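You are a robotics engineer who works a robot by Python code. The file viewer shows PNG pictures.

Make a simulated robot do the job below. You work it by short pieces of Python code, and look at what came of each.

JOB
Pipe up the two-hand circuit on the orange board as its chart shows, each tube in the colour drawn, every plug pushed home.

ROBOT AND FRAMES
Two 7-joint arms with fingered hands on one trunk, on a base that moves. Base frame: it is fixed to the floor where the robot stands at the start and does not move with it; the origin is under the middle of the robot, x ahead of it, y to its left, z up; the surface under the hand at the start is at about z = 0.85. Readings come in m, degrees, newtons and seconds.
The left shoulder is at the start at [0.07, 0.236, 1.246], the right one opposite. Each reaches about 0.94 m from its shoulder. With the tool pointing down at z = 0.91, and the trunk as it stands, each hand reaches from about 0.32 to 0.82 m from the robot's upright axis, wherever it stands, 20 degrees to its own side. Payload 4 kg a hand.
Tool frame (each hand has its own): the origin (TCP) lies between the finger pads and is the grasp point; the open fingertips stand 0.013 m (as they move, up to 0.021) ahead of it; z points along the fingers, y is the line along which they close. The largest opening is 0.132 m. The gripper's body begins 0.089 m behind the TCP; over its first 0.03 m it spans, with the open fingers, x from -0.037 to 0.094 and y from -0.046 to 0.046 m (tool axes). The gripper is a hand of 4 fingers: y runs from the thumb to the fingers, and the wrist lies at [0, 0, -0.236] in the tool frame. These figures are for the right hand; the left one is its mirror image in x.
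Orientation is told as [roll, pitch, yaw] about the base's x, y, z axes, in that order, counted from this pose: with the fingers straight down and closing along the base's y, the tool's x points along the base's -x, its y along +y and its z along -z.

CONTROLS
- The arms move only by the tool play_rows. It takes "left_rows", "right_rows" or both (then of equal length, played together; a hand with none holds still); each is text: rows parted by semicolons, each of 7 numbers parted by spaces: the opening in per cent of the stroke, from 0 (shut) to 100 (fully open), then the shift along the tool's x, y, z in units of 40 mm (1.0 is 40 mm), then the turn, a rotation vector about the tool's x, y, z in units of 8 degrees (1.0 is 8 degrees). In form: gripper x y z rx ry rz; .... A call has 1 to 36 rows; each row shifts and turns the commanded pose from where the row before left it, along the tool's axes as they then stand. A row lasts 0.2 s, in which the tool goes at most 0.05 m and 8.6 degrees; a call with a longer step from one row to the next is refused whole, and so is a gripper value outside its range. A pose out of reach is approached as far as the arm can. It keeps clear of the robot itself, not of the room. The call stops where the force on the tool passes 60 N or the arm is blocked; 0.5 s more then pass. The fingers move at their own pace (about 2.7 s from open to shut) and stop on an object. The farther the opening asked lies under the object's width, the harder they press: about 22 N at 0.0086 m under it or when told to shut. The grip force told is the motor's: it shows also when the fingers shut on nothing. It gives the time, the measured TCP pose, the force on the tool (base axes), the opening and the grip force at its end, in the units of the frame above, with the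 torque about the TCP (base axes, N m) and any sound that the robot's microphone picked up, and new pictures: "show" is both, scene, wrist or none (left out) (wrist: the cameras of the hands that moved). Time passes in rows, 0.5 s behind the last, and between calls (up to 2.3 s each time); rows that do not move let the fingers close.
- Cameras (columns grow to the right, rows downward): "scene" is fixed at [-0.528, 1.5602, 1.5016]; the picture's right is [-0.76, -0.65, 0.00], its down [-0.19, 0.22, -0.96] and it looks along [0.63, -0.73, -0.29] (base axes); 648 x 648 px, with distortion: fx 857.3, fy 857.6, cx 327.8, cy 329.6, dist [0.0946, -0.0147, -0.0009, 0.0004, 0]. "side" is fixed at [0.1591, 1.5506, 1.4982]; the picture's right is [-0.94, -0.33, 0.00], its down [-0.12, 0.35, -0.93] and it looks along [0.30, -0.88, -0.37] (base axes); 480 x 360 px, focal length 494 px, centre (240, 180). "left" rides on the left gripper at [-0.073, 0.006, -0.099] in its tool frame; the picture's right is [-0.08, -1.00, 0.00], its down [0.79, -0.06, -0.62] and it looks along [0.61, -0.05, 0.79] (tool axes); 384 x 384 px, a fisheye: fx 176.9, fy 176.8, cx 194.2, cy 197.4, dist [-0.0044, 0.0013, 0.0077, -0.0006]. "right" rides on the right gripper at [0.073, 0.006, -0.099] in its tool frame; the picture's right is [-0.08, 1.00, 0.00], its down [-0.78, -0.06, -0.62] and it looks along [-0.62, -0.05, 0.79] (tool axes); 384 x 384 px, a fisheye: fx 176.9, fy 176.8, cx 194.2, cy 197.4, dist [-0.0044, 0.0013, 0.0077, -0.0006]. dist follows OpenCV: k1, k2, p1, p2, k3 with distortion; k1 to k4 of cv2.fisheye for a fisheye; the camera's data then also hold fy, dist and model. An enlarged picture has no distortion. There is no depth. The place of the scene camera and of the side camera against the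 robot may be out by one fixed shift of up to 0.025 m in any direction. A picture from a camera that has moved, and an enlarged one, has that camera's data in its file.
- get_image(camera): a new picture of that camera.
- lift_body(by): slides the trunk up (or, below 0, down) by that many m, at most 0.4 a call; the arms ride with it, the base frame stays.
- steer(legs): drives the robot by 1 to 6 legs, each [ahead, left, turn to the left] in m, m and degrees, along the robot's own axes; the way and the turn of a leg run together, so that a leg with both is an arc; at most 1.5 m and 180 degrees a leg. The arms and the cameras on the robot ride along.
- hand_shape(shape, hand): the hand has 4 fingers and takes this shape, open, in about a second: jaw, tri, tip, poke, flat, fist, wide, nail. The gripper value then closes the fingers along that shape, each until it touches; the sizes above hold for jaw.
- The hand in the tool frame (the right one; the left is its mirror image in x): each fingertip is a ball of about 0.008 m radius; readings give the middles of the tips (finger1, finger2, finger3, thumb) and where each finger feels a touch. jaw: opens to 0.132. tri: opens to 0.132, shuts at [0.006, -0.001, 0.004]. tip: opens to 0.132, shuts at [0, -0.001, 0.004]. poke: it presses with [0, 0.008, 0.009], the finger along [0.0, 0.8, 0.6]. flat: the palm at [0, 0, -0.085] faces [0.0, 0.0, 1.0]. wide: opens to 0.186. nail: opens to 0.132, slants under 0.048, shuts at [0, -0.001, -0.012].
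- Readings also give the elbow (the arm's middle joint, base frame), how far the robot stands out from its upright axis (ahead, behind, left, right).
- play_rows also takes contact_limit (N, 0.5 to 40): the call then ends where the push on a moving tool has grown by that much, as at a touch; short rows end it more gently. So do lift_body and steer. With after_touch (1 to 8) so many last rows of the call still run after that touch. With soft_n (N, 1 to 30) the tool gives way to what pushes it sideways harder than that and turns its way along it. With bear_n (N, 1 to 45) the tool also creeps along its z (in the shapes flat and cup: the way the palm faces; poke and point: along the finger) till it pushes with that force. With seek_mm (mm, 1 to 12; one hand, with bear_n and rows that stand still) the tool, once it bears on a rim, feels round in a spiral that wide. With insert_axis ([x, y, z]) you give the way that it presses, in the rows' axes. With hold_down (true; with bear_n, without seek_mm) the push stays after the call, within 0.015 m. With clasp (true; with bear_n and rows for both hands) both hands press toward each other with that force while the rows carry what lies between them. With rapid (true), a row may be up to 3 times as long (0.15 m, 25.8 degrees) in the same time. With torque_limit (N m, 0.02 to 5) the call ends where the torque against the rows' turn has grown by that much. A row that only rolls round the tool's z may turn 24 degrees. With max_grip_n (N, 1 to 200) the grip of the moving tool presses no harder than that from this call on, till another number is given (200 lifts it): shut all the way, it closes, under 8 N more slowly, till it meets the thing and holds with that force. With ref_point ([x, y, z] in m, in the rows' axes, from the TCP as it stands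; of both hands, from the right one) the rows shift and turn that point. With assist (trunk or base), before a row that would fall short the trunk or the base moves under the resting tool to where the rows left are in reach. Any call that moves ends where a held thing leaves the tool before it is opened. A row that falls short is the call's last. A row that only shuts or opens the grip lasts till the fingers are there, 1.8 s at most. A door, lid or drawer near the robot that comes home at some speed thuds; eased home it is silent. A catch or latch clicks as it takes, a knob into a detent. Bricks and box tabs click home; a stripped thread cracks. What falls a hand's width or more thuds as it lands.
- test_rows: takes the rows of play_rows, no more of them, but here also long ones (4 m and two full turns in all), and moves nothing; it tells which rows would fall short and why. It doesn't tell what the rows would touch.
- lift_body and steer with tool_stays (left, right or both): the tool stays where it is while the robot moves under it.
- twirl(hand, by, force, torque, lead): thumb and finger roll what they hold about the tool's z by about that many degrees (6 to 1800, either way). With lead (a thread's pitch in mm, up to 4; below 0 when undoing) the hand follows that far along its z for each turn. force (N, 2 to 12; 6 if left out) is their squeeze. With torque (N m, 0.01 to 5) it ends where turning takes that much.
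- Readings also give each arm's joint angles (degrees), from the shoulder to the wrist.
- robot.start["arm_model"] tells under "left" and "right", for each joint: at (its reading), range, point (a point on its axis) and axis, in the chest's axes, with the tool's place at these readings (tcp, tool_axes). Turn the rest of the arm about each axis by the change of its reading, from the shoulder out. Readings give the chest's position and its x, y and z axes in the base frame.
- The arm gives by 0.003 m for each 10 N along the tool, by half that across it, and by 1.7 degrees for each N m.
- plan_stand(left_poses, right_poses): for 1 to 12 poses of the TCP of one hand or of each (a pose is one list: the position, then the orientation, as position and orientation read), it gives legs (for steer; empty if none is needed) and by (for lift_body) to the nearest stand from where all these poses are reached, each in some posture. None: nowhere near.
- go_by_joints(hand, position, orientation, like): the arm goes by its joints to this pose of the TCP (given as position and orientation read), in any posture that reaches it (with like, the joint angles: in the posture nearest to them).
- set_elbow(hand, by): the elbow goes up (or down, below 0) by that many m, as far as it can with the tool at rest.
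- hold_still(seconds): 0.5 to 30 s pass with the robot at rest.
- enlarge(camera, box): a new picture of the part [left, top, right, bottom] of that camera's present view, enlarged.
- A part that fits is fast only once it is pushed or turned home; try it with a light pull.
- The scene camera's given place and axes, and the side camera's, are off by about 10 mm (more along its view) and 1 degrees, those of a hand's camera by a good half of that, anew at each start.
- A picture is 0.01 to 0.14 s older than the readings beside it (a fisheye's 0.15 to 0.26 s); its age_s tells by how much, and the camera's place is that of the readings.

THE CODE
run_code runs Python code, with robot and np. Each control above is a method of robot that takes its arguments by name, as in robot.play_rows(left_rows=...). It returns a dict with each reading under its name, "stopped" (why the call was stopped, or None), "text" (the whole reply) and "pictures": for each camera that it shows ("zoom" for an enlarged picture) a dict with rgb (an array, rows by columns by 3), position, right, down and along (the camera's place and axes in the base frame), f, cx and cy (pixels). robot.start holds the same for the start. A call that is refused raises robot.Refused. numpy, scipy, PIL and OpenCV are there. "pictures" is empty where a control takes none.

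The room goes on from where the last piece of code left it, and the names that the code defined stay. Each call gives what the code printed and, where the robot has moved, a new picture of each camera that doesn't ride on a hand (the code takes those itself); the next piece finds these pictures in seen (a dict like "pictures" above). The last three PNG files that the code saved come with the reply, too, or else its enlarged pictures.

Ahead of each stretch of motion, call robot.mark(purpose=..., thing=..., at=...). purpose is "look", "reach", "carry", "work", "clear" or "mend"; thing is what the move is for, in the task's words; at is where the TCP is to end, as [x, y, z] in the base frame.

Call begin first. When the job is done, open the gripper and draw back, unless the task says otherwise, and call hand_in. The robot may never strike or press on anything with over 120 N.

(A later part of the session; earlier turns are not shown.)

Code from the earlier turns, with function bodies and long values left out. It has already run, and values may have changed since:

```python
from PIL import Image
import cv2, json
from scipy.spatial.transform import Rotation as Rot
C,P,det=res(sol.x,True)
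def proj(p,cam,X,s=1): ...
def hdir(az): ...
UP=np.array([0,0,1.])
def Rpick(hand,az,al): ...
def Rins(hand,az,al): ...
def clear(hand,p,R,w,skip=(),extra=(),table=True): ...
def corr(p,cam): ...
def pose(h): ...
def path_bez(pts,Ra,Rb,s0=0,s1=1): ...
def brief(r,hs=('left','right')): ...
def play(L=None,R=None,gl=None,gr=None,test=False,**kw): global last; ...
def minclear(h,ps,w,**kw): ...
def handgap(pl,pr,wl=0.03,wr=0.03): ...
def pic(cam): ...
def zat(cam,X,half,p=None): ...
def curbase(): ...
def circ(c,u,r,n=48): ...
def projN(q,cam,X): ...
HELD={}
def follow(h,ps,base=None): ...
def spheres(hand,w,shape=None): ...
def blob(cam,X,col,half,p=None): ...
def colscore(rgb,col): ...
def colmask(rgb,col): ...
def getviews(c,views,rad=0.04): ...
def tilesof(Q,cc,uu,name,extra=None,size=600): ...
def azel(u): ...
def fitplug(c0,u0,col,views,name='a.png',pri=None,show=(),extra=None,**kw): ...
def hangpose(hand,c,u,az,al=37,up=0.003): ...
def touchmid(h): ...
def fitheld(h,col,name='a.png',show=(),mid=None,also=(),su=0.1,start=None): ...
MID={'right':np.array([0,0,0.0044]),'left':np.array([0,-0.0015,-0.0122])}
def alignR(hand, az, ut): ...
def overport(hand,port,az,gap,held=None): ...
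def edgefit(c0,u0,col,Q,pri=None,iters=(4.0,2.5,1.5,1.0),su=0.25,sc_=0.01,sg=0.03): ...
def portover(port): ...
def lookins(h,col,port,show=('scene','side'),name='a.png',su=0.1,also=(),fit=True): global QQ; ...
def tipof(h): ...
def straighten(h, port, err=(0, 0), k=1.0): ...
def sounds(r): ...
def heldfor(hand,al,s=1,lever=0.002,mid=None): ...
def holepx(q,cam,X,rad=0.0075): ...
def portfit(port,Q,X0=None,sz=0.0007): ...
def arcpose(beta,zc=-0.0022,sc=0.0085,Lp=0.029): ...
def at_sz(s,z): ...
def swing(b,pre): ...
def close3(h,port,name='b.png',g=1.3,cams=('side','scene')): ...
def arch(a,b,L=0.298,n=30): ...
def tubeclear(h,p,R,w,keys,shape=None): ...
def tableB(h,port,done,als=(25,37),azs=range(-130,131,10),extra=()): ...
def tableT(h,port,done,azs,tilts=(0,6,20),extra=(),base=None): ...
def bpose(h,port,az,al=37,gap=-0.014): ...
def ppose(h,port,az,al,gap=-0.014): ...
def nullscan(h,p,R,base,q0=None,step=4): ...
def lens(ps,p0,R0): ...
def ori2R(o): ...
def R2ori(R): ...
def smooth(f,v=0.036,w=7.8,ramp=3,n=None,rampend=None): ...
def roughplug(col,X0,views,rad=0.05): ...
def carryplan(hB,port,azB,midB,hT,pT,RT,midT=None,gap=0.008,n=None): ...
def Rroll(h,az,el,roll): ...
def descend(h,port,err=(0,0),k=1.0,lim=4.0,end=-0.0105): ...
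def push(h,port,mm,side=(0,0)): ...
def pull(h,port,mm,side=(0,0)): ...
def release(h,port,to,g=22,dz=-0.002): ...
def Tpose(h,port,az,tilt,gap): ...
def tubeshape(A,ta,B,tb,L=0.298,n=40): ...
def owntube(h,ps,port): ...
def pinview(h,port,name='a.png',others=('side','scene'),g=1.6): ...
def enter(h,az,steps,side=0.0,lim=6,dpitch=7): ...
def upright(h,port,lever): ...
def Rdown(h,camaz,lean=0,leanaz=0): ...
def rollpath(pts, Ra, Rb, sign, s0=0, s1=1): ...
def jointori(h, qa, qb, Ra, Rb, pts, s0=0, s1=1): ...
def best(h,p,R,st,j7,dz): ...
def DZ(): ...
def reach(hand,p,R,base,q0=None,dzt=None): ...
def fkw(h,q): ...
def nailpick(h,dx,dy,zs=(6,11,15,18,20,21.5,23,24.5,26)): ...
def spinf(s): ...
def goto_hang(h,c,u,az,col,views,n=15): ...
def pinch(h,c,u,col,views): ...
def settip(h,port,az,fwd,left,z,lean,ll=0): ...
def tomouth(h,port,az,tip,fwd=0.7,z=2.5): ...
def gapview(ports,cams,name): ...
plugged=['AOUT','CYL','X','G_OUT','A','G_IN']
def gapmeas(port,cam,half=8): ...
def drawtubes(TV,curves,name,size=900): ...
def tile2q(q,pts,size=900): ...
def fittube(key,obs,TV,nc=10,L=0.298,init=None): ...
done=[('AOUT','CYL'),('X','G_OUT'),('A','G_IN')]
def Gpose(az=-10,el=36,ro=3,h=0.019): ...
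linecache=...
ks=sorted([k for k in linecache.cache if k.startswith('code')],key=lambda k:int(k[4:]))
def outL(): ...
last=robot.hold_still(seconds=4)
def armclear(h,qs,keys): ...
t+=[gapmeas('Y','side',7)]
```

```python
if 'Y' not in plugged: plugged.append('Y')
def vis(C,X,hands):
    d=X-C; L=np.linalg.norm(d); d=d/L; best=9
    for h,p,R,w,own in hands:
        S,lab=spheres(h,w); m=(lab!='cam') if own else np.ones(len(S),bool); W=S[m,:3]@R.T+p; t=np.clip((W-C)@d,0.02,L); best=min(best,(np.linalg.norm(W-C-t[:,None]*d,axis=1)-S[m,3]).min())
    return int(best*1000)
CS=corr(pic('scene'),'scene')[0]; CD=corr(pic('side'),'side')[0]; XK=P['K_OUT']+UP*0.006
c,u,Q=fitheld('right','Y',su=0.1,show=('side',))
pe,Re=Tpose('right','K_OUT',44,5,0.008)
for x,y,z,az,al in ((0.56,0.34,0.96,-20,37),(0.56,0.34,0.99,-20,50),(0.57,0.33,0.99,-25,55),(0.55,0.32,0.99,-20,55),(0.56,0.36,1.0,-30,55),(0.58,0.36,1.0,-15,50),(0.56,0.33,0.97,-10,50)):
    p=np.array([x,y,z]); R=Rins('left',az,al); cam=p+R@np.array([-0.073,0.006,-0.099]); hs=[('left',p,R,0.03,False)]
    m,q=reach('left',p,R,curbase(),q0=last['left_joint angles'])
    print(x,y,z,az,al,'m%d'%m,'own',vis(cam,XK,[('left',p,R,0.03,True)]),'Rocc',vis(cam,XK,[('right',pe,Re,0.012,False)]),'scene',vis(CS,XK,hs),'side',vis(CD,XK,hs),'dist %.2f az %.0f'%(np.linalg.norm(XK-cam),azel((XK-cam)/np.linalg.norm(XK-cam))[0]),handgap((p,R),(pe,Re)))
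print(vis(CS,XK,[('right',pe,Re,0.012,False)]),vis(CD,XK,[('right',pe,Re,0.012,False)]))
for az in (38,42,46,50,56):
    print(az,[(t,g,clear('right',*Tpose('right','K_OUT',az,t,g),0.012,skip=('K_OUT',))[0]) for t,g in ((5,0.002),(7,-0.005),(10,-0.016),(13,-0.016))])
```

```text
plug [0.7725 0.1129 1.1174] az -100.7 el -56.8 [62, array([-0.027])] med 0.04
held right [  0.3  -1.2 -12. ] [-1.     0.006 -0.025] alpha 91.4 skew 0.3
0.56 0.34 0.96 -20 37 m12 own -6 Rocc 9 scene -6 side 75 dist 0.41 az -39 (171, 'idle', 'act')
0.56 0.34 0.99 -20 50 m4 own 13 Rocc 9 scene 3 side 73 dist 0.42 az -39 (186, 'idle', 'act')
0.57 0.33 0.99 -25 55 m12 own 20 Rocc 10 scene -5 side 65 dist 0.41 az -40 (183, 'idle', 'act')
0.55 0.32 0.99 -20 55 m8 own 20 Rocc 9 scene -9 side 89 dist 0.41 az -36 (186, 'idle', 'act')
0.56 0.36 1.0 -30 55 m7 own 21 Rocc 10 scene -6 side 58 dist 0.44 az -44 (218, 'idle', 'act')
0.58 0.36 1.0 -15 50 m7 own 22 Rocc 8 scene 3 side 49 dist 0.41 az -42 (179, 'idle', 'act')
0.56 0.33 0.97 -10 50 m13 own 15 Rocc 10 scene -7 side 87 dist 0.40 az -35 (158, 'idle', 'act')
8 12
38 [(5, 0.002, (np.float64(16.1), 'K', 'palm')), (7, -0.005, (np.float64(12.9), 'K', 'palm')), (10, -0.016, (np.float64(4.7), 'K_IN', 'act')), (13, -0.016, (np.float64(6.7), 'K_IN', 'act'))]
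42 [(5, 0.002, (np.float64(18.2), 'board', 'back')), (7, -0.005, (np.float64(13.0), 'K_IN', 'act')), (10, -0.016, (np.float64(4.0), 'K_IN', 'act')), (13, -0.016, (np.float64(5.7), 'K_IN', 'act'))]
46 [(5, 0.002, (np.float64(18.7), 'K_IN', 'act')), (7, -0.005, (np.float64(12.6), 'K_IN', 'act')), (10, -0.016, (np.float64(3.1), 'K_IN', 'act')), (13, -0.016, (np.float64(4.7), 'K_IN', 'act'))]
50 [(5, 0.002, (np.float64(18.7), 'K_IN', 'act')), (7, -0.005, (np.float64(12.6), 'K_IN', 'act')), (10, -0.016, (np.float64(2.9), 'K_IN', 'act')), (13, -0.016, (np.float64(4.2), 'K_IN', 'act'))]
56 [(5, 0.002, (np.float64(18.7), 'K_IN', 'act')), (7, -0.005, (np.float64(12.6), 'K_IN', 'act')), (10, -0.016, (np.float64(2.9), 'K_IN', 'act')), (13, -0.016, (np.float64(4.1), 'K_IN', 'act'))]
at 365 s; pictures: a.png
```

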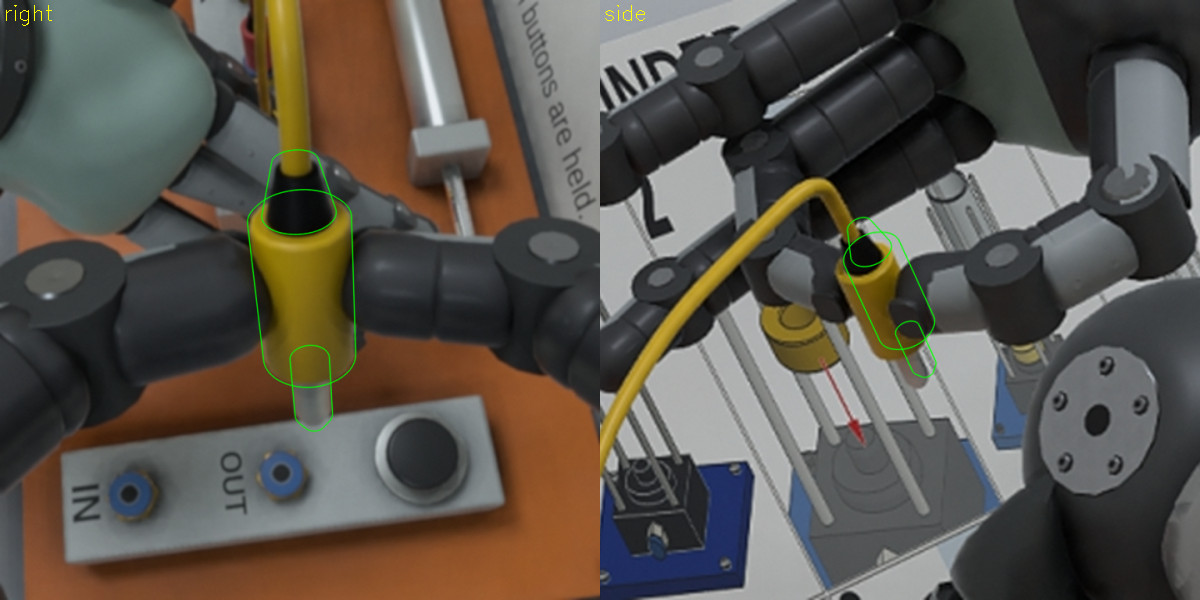

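```python
def Tfin(h,port,az,tilt,hm):
    R=Rpick(h,az,tilt); return P[port]+UP*hm-R@MID[h],R
for az in (22,26,30,34,38,42):
    print(az,[(t,hm,)+tuple(x if isinstance(x,str) else float(x) for x in clear('right',*Tfin('right','K_OUT',az,t,hm),w,skip=('K_OUT',))[0]) for t,hm,w in ((4,0.029,0.012),(8,0.021,0.012),(12,0.012,0.012),(16,0.012,0.012),(16,0.012,0.025))])
print(clear('right',*Tfin('right','K_OUT',32,16,0.012),0.012,skip=('K_OUT',)))
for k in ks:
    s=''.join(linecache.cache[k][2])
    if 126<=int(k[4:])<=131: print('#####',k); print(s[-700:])
```

```text
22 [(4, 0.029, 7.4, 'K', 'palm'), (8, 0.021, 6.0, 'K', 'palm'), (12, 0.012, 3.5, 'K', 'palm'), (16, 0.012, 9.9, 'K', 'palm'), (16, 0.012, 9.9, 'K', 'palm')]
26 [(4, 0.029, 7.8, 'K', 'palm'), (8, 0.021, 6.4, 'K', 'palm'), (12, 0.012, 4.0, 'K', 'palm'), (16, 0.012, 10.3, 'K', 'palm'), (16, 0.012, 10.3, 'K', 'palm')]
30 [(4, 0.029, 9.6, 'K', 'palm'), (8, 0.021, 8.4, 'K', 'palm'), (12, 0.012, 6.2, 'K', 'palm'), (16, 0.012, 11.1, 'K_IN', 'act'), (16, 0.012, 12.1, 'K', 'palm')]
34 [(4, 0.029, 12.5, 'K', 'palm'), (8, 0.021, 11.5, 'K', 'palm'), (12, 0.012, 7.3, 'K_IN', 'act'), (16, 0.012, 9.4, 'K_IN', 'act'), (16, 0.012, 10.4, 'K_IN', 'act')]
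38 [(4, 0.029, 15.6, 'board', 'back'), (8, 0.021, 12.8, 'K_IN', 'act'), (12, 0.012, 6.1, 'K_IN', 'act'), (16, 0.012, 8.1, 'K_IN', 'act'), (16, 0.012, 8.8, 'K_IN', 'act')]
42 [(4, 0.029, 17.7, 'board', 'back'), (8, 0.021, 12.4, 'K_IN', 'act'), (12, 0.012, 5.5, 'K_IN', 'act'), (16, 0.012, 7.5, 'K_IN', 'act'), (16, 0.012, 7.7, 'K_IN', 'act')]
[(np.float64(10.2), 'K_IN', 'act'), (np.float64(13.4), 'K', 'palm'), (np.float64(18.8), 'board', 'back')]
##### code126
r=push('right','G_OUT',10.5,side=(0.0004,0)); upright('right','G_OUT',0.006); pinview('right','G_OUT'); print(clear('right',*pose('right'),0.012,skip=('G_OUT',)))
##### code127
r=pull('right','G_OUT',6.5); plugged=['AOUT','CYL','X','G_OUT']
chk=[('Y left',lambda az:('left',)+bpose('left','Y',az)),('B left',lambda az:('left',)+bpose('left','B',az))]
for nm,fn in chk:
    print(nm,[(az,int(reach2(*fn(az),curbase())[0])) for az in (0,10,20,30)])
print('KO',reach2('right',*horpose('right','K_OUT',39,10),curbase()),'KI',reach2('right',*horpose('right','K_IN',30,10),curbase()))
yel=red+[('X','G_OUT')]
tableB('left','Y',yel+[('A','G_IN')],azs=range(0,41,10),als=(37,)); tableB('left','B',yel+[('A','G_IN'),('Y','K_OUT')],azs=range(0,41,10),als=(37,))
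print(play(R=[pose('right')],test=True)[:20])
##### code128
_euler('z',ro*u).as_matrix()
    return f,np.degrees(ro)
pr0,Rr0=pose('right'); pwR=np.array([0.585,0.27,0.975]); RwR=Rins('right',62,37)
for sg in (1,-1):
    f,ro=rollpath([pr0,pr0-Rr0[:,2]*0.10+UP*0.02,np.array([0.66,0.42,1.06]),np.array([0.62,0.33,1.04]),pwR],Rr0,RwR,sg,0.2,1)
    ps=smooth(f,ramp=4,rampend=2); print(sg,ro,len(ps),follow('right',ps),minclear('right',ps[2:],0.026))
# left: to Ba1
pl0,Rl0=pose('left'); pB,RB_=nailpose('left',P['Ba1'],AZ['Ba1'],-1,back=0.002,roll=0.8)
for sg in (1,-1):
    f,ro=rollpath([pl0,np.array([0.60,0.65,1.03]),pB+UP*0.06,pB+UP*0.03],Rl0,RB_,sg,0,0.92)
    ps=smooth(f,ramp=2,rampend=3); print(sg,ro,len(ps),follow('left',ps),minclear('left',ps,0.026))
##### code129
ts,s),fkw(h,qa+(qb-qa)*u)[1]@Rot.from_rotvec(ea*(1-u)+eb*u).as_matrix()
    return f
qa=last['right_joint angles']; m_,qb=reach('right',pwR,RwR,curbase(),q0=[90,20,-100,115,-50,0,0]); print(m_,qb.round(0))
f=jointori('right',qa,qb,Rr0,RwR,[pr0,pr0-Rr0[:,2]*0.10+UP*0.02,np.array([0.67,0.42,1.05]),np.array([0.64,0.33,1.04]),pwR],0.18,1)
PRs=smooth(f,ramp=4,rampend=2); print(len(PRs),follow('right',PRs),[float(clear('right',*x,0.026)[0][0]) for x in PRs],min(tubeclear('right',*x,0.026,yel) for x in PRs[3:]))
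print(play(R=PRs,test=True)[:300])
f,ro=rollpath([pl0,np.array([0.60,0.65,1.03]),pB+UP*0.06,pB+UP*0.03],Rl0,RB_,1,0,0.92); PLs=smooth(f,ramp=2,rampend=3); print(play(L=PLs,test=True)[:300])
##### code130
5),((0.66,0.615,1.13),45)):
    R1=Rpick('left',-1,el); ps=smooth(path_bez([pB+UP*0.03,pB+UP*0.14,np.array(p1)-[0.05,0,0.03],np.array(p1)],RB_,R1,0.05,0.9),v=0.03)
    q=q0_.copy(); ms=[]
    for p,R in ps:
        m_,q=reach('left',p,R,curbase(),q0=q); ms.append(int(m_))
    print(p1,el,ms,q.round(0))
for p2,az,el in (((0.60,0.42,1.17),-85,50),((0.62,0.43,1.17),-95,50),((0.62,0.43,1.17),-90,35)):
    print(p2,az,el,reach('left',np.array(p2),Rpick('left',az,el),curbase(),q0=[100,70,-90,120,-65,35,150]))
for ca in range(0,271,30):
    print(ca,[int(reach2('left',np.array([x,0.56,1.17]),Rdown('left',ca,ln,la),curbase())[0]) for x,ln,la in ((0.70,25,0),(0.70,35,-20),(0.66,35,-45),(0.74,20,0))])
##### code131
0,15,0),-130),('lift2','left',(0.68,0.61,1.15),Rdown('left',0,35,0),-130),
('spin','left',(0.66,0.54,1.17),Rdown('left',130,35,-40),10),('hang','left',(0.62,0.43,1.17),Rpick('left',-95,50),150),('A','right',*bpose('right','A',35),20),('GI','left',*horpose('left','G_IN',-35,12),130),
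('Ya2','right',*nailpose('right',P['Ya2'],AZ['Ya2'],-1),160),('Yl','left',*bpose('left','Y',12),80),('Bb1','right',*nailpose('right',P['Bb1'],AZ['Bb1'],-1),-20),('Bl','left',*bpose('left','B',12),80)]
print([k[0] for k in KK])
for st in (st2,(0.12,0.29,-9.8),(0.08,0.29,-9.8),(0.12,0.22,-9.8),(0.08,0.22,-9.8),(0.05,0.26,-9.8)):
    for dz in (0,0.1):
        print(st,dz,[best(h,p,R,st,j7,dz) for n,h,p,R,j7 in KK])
at 365 s; pictures: none, as the robot has not moved
```

```python
HELD['right']=(np.array([-0.0005,-0.0015,-0.012]),np.array([-0.9990,0.004,-0.044]))
pwL=np.array([0.575,0.35,0.995]); RwL=Rins('left',-17,50); azK=35
def plans():
    pl0,Rl0=pose('left'); pr0,Rr0=pose('right'); pe,Re=Tpose('right','K_OUT',azK,4,0.008)
    out=smooth(path_bez([pl0,pl0-Rl0[:,2]*0.05-hdir(18)*0.02,np.array([0.64,0.22,1.01]),np.array([0.59,0.28,1.0]),pwL],Rl0,RwL,0.25,1),ramp=4,rampend=3,n=15)
    nx=[(pr0,Rr0)]*5+smooth(path_bez([pr0,np.array([0.765,0.105,1.04]),pe+UP*0.05-hdir(azK)*0.015,pe+UP*0.02,pe],Rr0,Re,0,0.85),v=0.022,rampend=4); nx+=[nx[-1]]*2
    out+=[out[-1]]*(len(nx)-len(out)); return out,nx,pe
out,nx,pe=plans()
print(len(nx),follow('left',out),follow('right',nx)); print([handgap(a,b,0.03,0.012)[0] for a,b in zip(out,nx)])
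print([int(clear('left',*x,0.029,skip=('plugY',))[0][0]) for x in out[:15]],[tubeclear('left',*x,0.029,done)[0] for x in out[:15]])
print(minclear('right',nx,0.012),owntube('right',nx,'Y')); print(play(L=out,R=nx,test=True)[:300])
```

```text
20 ([32, 30, 27, 23, 18, 16, 15, 16, 18, 18, 15, 12, 10, 9, 9, 9, 9, 9, 9, 9], array([  68.,   34., -122.,  134.,  -65.,  -94.,   87.])) ([32, 27, 26, 26, 26, 26, 26, 28, 30, 34, 38, 41, 45, 44, 39, 37, 37, 36, 36, 36], array([  8.,  14., -17.,  68., -31.,  19.,  94.]))
[74, 77, 81, 85, 87, 95, 89, 86, 88, 95, 113, 139, 157, 167, 171, 175, 178, 179, 179, 179]
[13, 19, 31, 40, 53, 61, 73, 86, 94, 101, 107, 114, 121, 125, 124] [21, 27, 37, 45, 57, 67, 77, 86, 93, 100, 107, 114, 121, 126, 128]
(np.float64(18.1), 'K', 'palm', 17) [44, 44, 44, 44, 44, 45, 46, 48, 51, 52, 53, 54, 55, 55, 56, 56, 57, 57, 57, 57]
every row is in reach
left fingertips at the last pose, as now bent (base frame): [[0.533, 0.269, 0.978], [0.574, 0.337, 0.992], [0.567, 0.27, 1.011], [0.58, 0.361, 0.994]]
right fingertips at the last pose, as now bent (base frame): [[0.825, 0.055, 0.958], [0.77, 0.111, 0.936], [0.82, 0.063, 0.912]
at 365 s; pictures: scene, side
```

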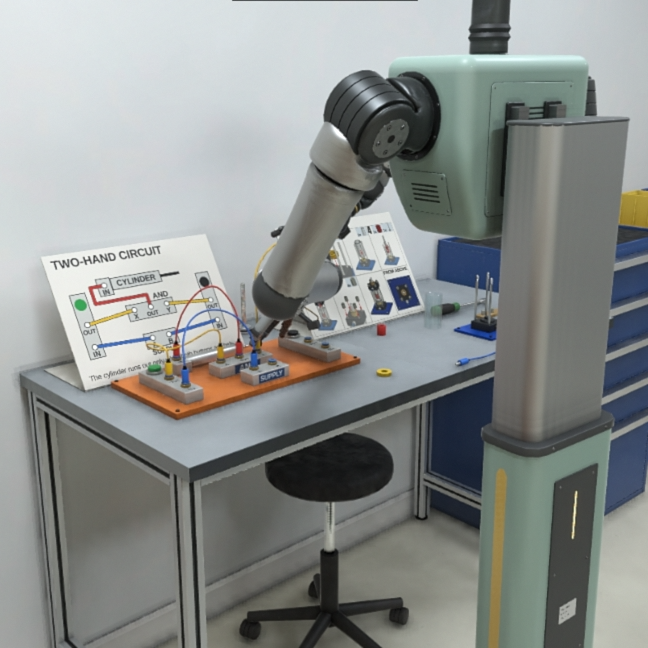

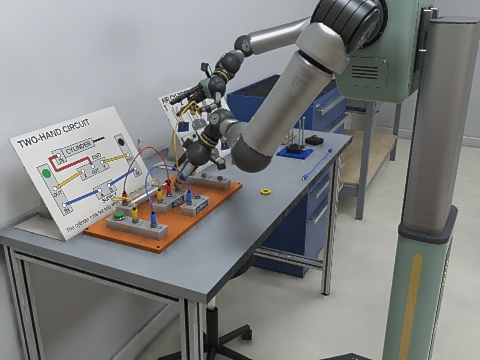

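```python
release('left','Y',pwL,dz=-0.002)
out,nx,pe=plans(); assert play(L=out,R=nx,test=True).startswith('every')
robot.mark(purpose='carry',thing='yellow tube plug to black button OUT',at=[float(v) for v in pe])
r=play(L=out,R=nx); brief(r); print(sounds(r),r.get('right_touch'),r['right_elbow'])
pinview('right','K_OUT',others=('left',),g=1.3); c,u=lookins('right','Y','K_OUT',fit=False,show=('scene','side'),name='b.png')
```

```text
stopped: None t 367.2 {}
left ('position', [0.789, 0.256, 0.9217]) ('orientation', [0.8, 36.2, -161.7]) ('force', [0.3, -0.1, 0.3]) ('width', 0.031) ('finger_force', 0.0) ('joint angles', [29.9, 10.4, -64.0, 81.5, 43.9, -82.6, -45.2])
stopped: None t 372.1 {}
left ('position', [0.575, 0.3475, 0.9935]) ('orientation', [0.2, 50.1, 163.3]) ('force', [-0.6, -0.7, 0.5]) ('width', 0.031) ('finger_force', 0.1) ('joint angles', [84.9, 22.7, -146.5, 136.4, -27.8, -92.6, 73.9])
right ('position', [0.7745, 0.1248, 0.9357]) ('orientation', [-1.2, 86.1, -146.1]) ('force', [-0.2, -0.3, 0.6]) ('width', 0.0074) ('finger_force', 12.1) ('joint angles', [29.7, 32.5, -79.2, 70.4, 26.4, 19.8, 141.1])
[] [None, [-0.0003, 0.0047, -0.0113], None, [-0.0002, -0.0094, -0.0101]] [0.3261, -0.1491, 1.1595]
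model tip px [466. 440.] hole px [441. 571.] px/mm 21.3 tip-port [ 2.  -0.6  8.4]
tip-port mm [ 2.  -0.6  8.4] lean deg [-5.2 -3.8]
at 372 s; pictures: scene, side, a.png, b.png
```

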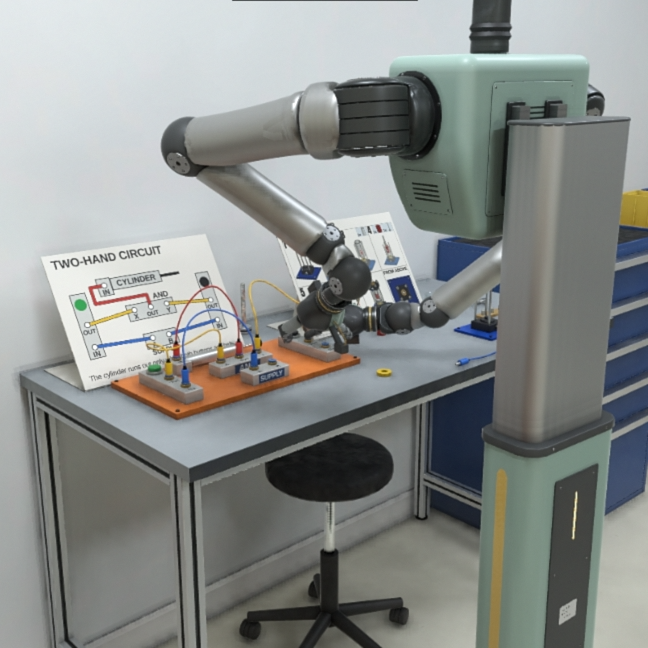

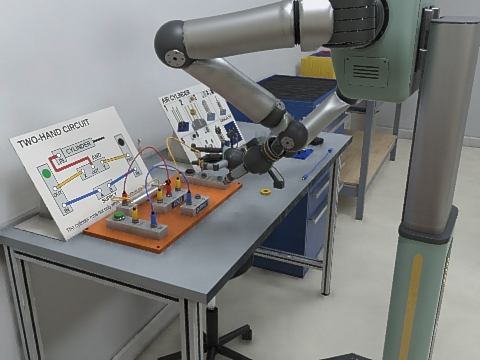

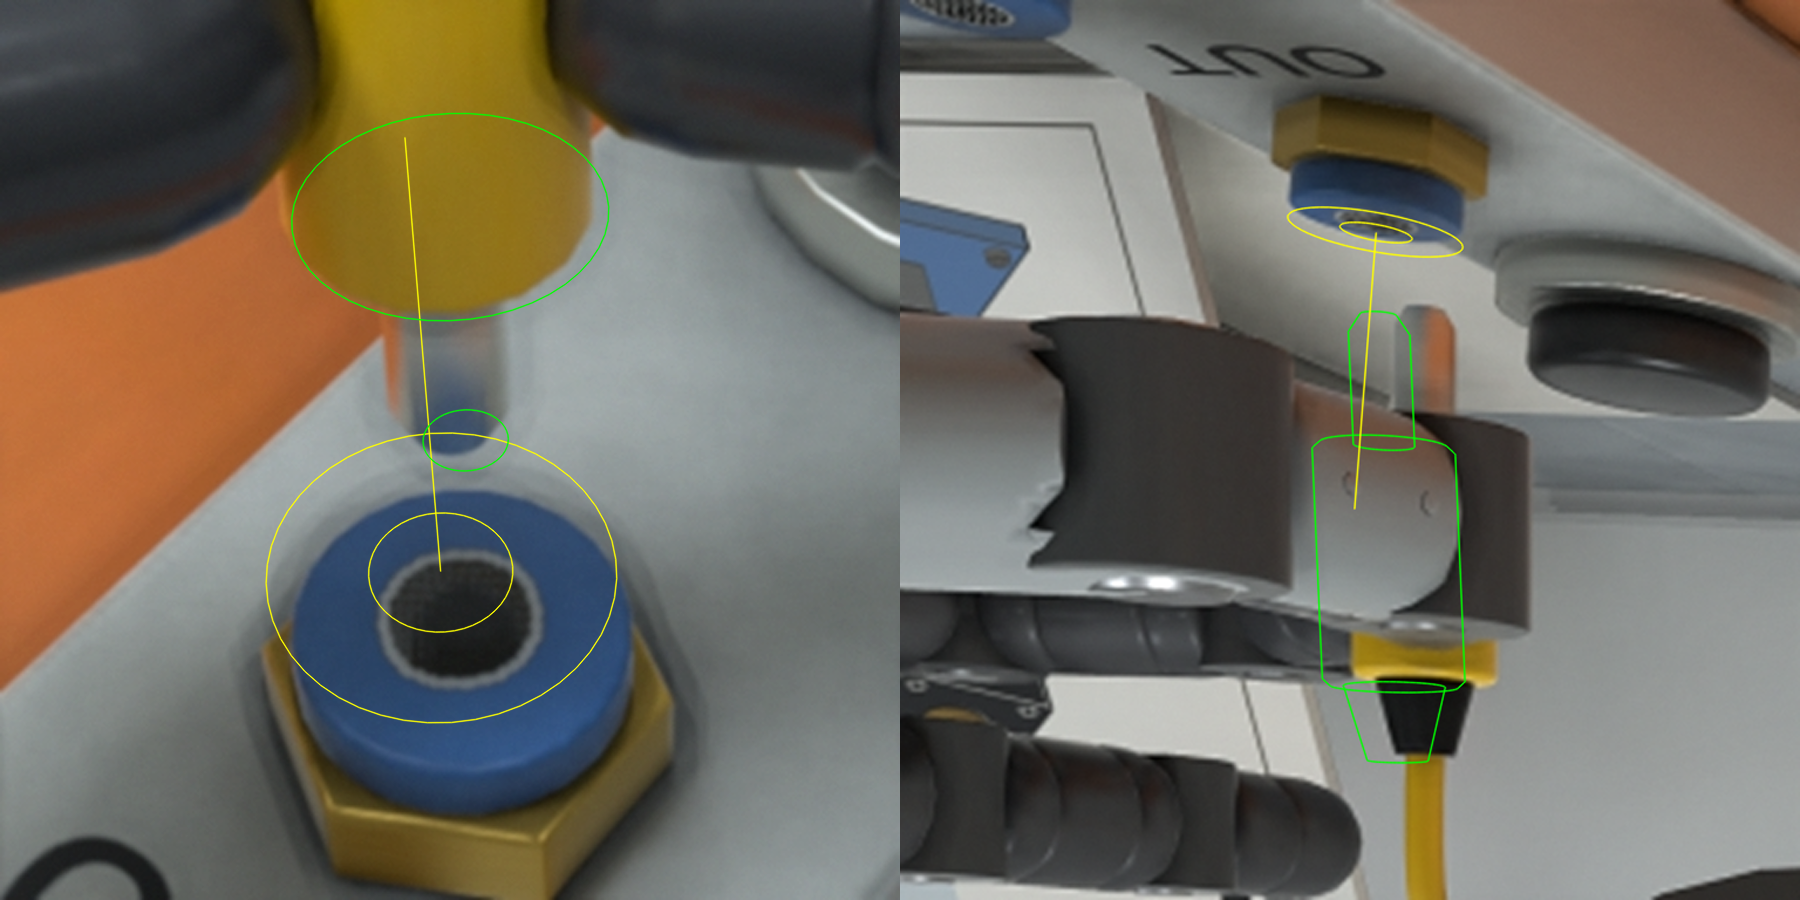

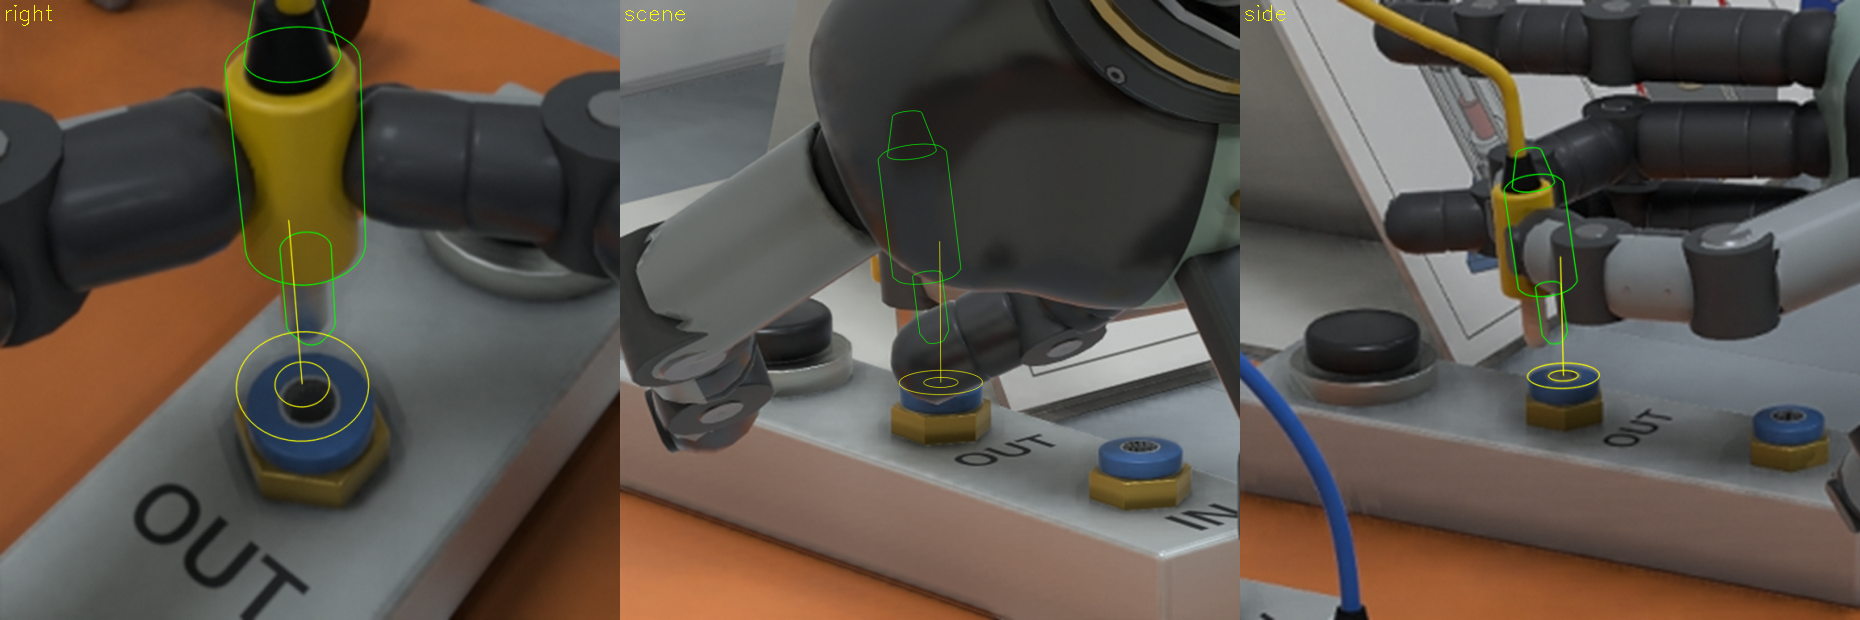

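```python
tomouth('right','K_OUT',azK,settip('right','K_OUT',azK,5.6,-0.2,8.8,4.3,0.0),fwd=0.3,z=2.5); pinview('right','K_OUT',others=('left',),g=1.3)
```

```text
(array([ 0.0003, -0.0029, -0.0087]), array([-1.    ,  0.0013, -0.007 ]))
stopped: None t 373.1 {}
right ('position', [0.77, 0.1215, 0.9292]) ('orientation', [-1.4, 86.1, -146.4]) ('force', [-0.5, 0.9, -0.1]) ('width', 0.0074) ('finger_force', 11.7) ('joint angles', [28.9, 32.4, -79.0, 69.3, 26.8, 21.0, 141.1])
model tip px [447. 491.] hole px [443. 523.] px/mm 21.1 tip-port [ 0.2 -0.2  2.3]
at 373 s; pictures: scene, side, a.png
```

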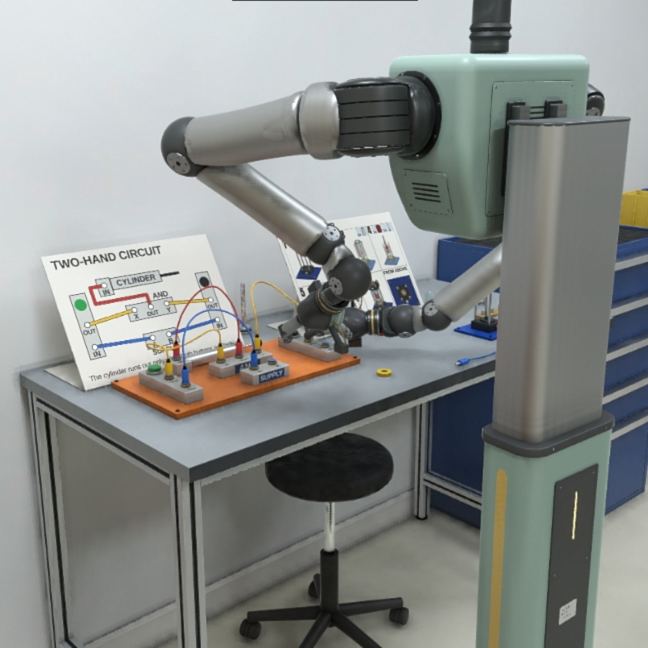

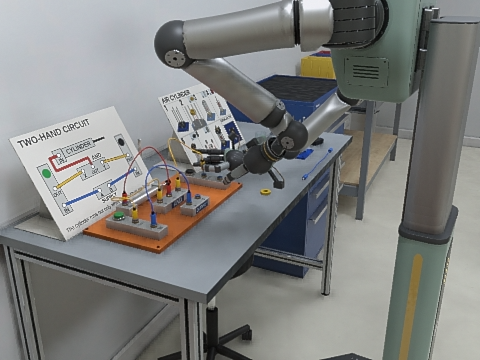

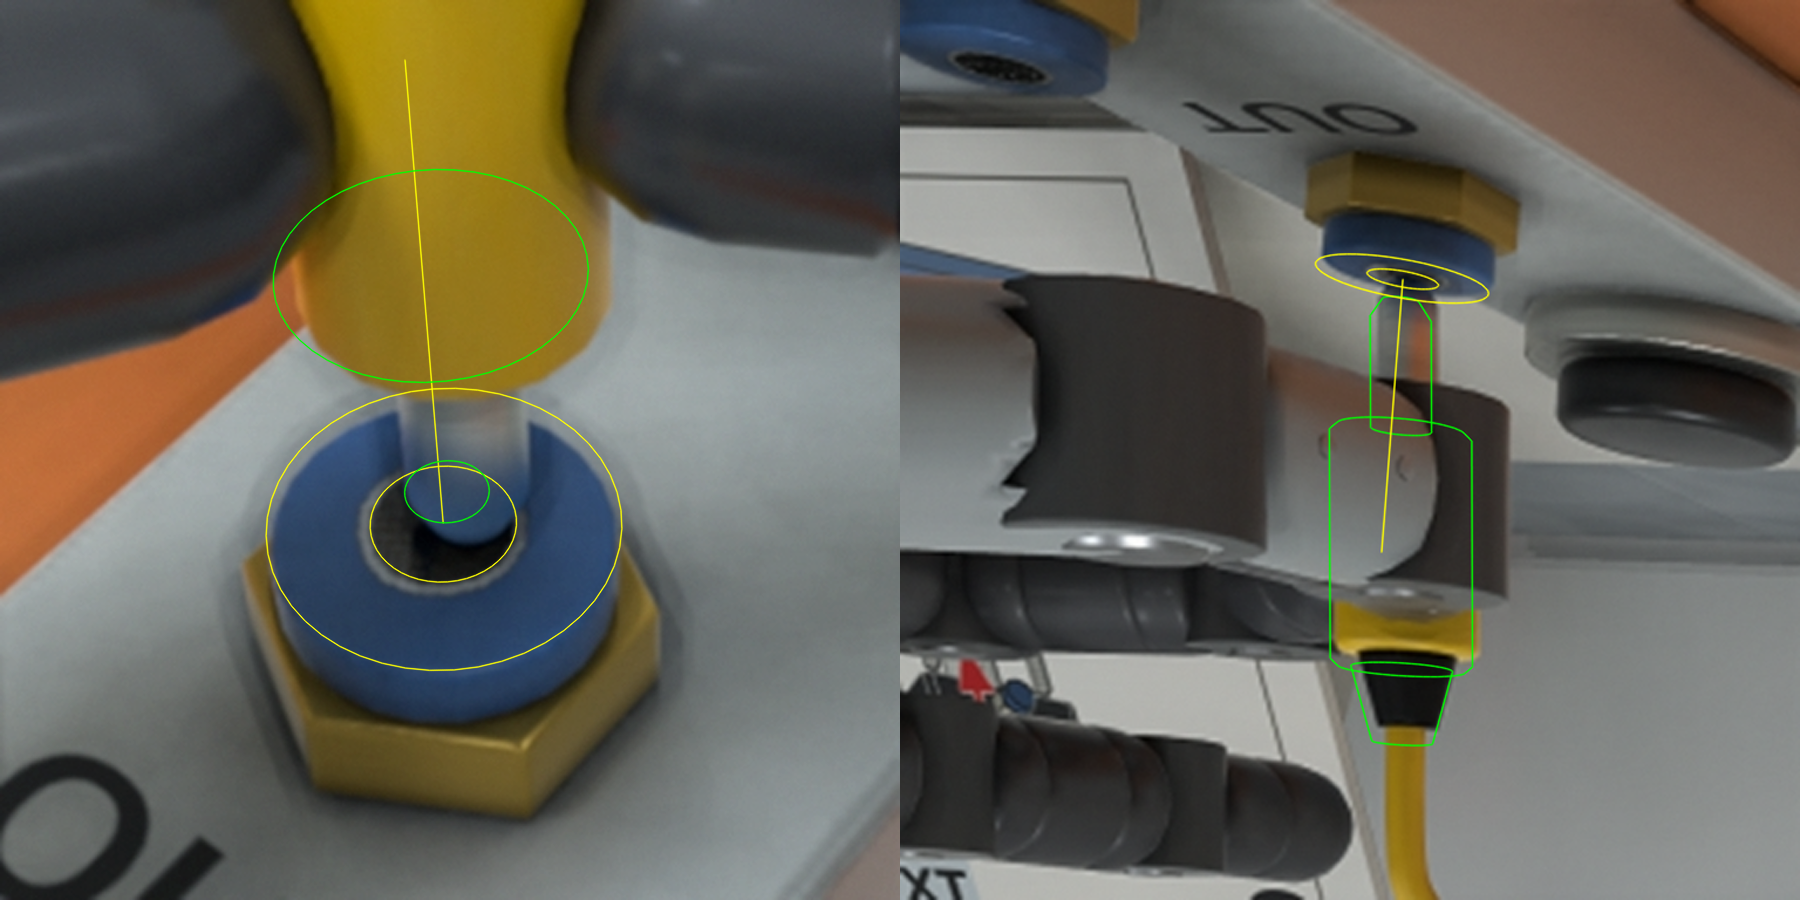

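```python
r=enter('right',azK,[(0.0,0.3),(0.1,1.0),(0.2,2.4),(0.4,3.9),(0.6,5.2),(1.0,6.3),(1.5,7.3),(2.0,8.2),(2.4,9.0),(2.7,9.9),(2.9,10.9)],side=0.0012,dpitch=8)
upright('right','K_OUT',0.0); pinview('right','K_OUT',others=('left',),g=1.3); print(clear('right',*pose('right'),0.012,skip=('K_OUT',)))
```

```text
stopped: None t 376.1 {}
right ('position', [0.768, 0.1206, 0.9193]) ('orientation', [-0.2, 78.3, -145.3]) ('force', [0.9, -0.2, 4.3]) ('width', 0.0074) ('finger_force', 12.3) ('joint angles', [31.3, 35.6, -80.5, 75.4, 20.3, 11.9, 140.2])
[] [1.45, 0.13, 4.18] [None, [0.0003, 0.0051, -0.01], None, [-0.0004, -0.0097, -0.0107]]
pitch 11.7
model tip px [451. 539.] hole px [445. 465.] px/mm 20.8 tip-port [ 0.   0.  -6.1]
[(np.float64(14.5), 'K_IN', 'act'), (np.float64(18.1), 'chart2', 'idle'), (np.float64(19.4), 'K', 'palm')]
at 376 s; pictures: scene, side, a.png
```

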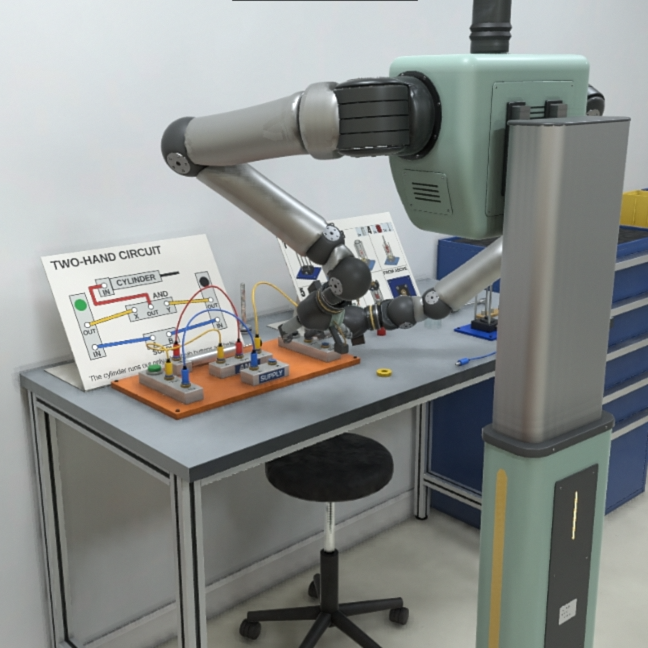

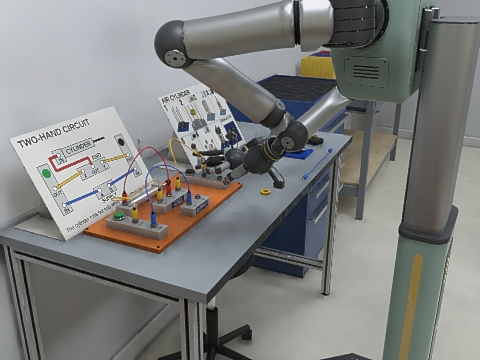

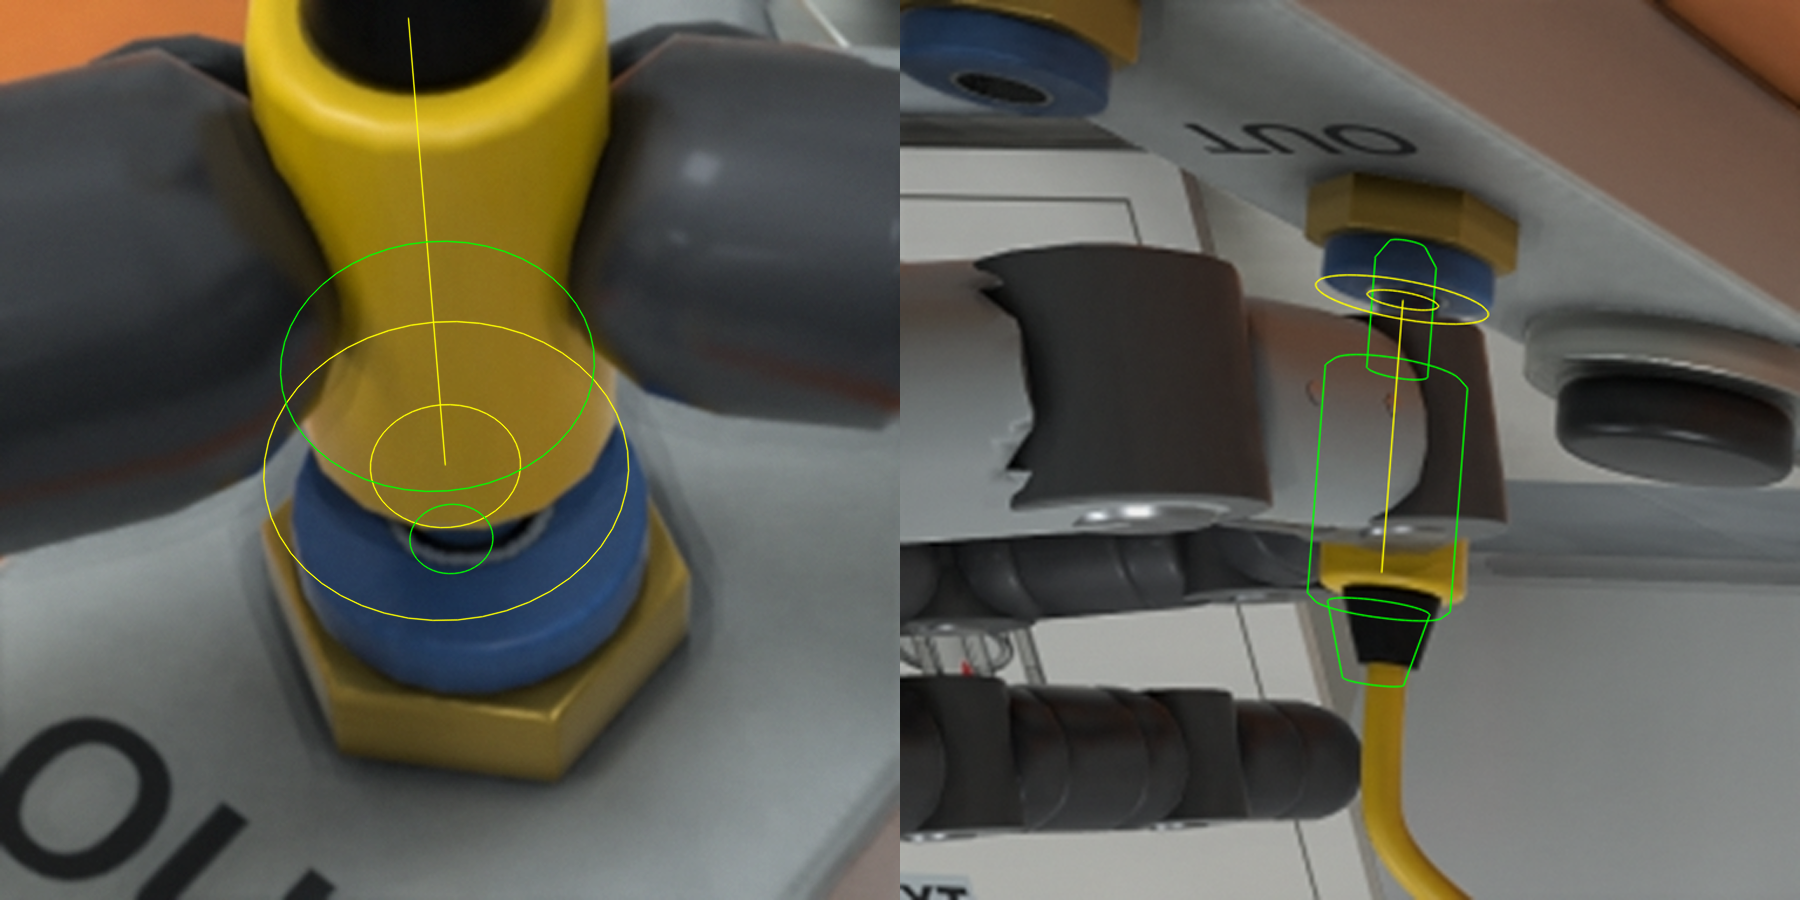

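```python
def pushT(h,port,az,mm,dpitch=3,side=(0,0)):
    p,R=pose(h); lf=np.cross(UP,hdir(az)); m0=p+R@MID[h]; n=max(2,int(round(mm/1.7))); ps=[]
    for k in range(1,n+1):
        R1=Rot.from_rotvec(lf*np.radians(dpitch*min(1,k/4))).as_matrix()@R
        ps.append((m0-UP*mm/1000*k/n+np.r_[side,0]*min(1,k/3)-R1@MID[h],R1))
    r=play(**{h[0].upper():ps+[ps[-1]]*3},max_grip_n=22); brief(r,(h,)); print(sounds(r),r.get(h+'_mean force'),r.get(h+'_touch')); return r
r=pushT('right','K_OUT',azK,13.5,3,side=tuple(-hdir(azK)[:2]*0.0008)); upright('right','K_OUT',0.001); pinview('right','K_OUT',others=('left',),g=1.3); print(clear('right',*pose('right'),0.012,skip=('K_OUT',)))
```

```text
stopped: None t 378.4 {'heard': 'snap'}
right ('position', [0.767, 0.1212, 0.9098]) ('orientation', [0.3, 75.5, -144.5]) ('force', [0.8, 1.6, 14.5]) ('width', 0.0062) ('finger_force', 22.3) ('joint angles', [32.1, 35.7, -80.7, 75.4, 17.6, 10.1, 140.2])
['heard: snap'] [0.32, 1.14, 14.75] [None, [-0.0002, 0.0056, -0.0096], None, [-0.0002, -0.0083, -0.0101]]
model tip px [458. 591.] hole px [445. 402.] px/mm 20.4 tip-port [  0.   0. -16.]
[(np.float64(7.0), 'K_IN', 'act'), (np.float64(14.8), 'K', 'act'), (np.float64(18.9), 'board', 'back')]
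at 378 s; pictures: scene, side, a.png
```

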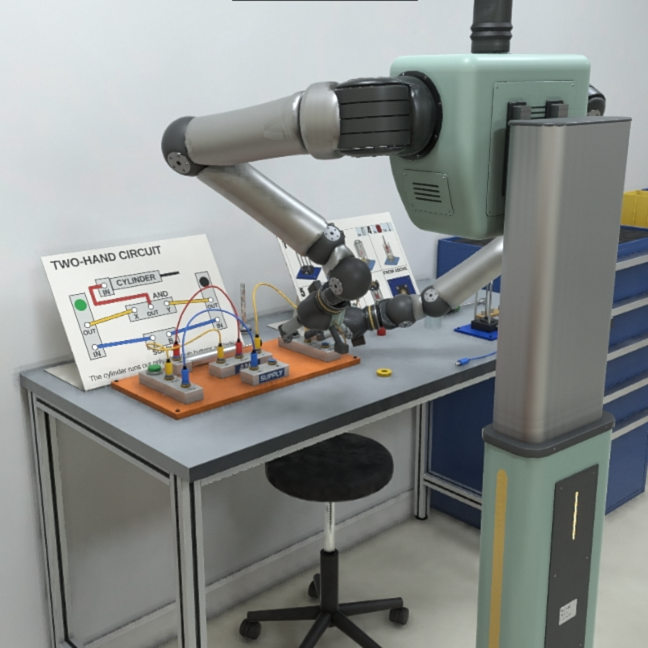

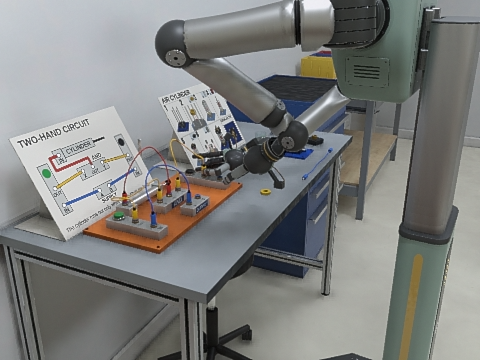

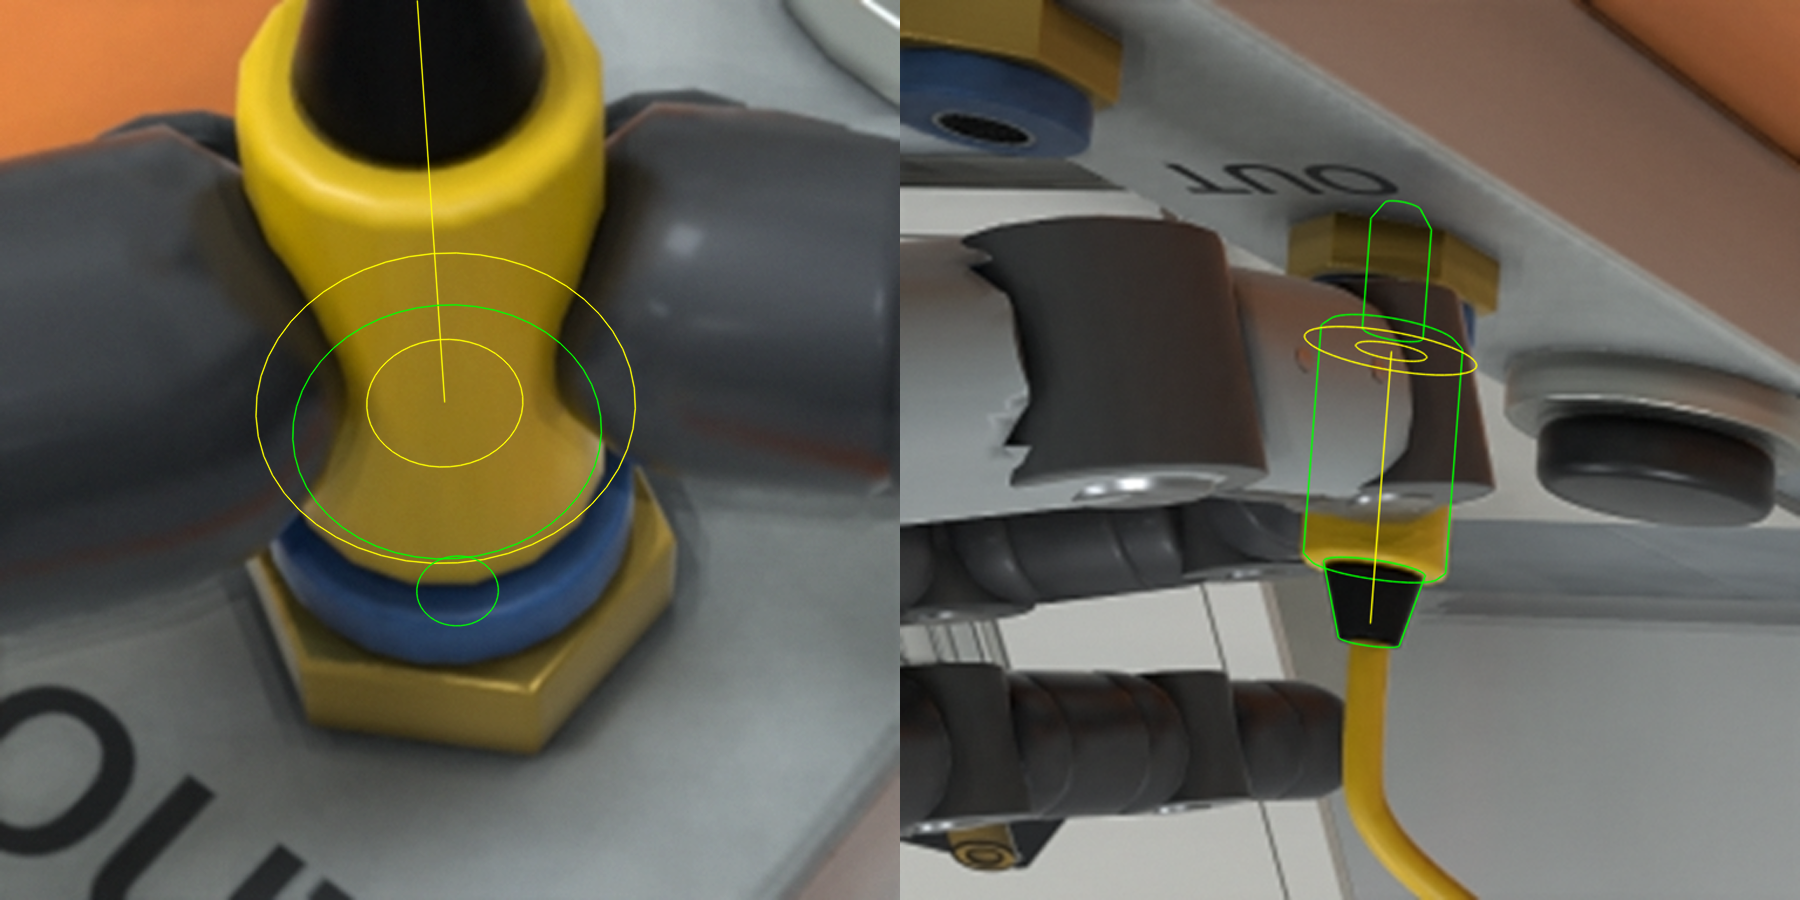

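```python
def flushview(items,name,size=630):
    t=[]
    for port,cam in items:
        p=pic(cam); X=P[port]+UP*0.012; hf=max(6,int(round(p['f']*0.03/np.linalg.norm(X-p['position'])))); q=zat(cam,X,hf,p)
        if q is None: t.append(np.zeros((size,size,3),np.uint8)); continue
        s_=size/q['rgb'].shape[0]; im=np.clip(cv2.resize(q['rgb'],None,fx=s_,fy=s_,interpolation=cv2.INTER_CUBIC)*1.3,0,255).astype(np.uint8)
        for zz,rr in ((0.026,0.007),(0.0,0.008),(-0.004,0.008),(-0.012,0.0105)):
            U=(projN(q,cam,circ(P[port]+UP*zz,UP,rr))+0.5)*s_-0.5; cv2.polylines(im,[(U*16).astype(np.int32)],True,(0,255,0),1,cv2.LINE_AA,4)
        W=im.shape[1]; im=im[:size,(W-size)//2:(W-size)//2+size]
        if q['down'][2]>0: im=im[::-1,::-1]
        im=np.ascontiguousarray(im); cv2.putText(im,cam+' '+port+' %.1f'%(np.linalg.norm(proj(q,cam,P[port]+UP*0.001)-proj(q,cam,P[port]))*s_),(3,18),0,0.6,(255,255,0),1); t.append(im)
    while len(t)%3: t.append(np.zeros_like(t[0]))
    Image.fromarray(np.vstack([np.hstack(t[i:i+3]) for i in range(0,len(t),3)])).save(name)
flushview([('K_OUT','left'),('Y','left'),('AOUT','left'),('K_OUT','side'),('Y','side'),('X','side')],'a.png')
```

```text
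at 378 s; pictures: a.png
```

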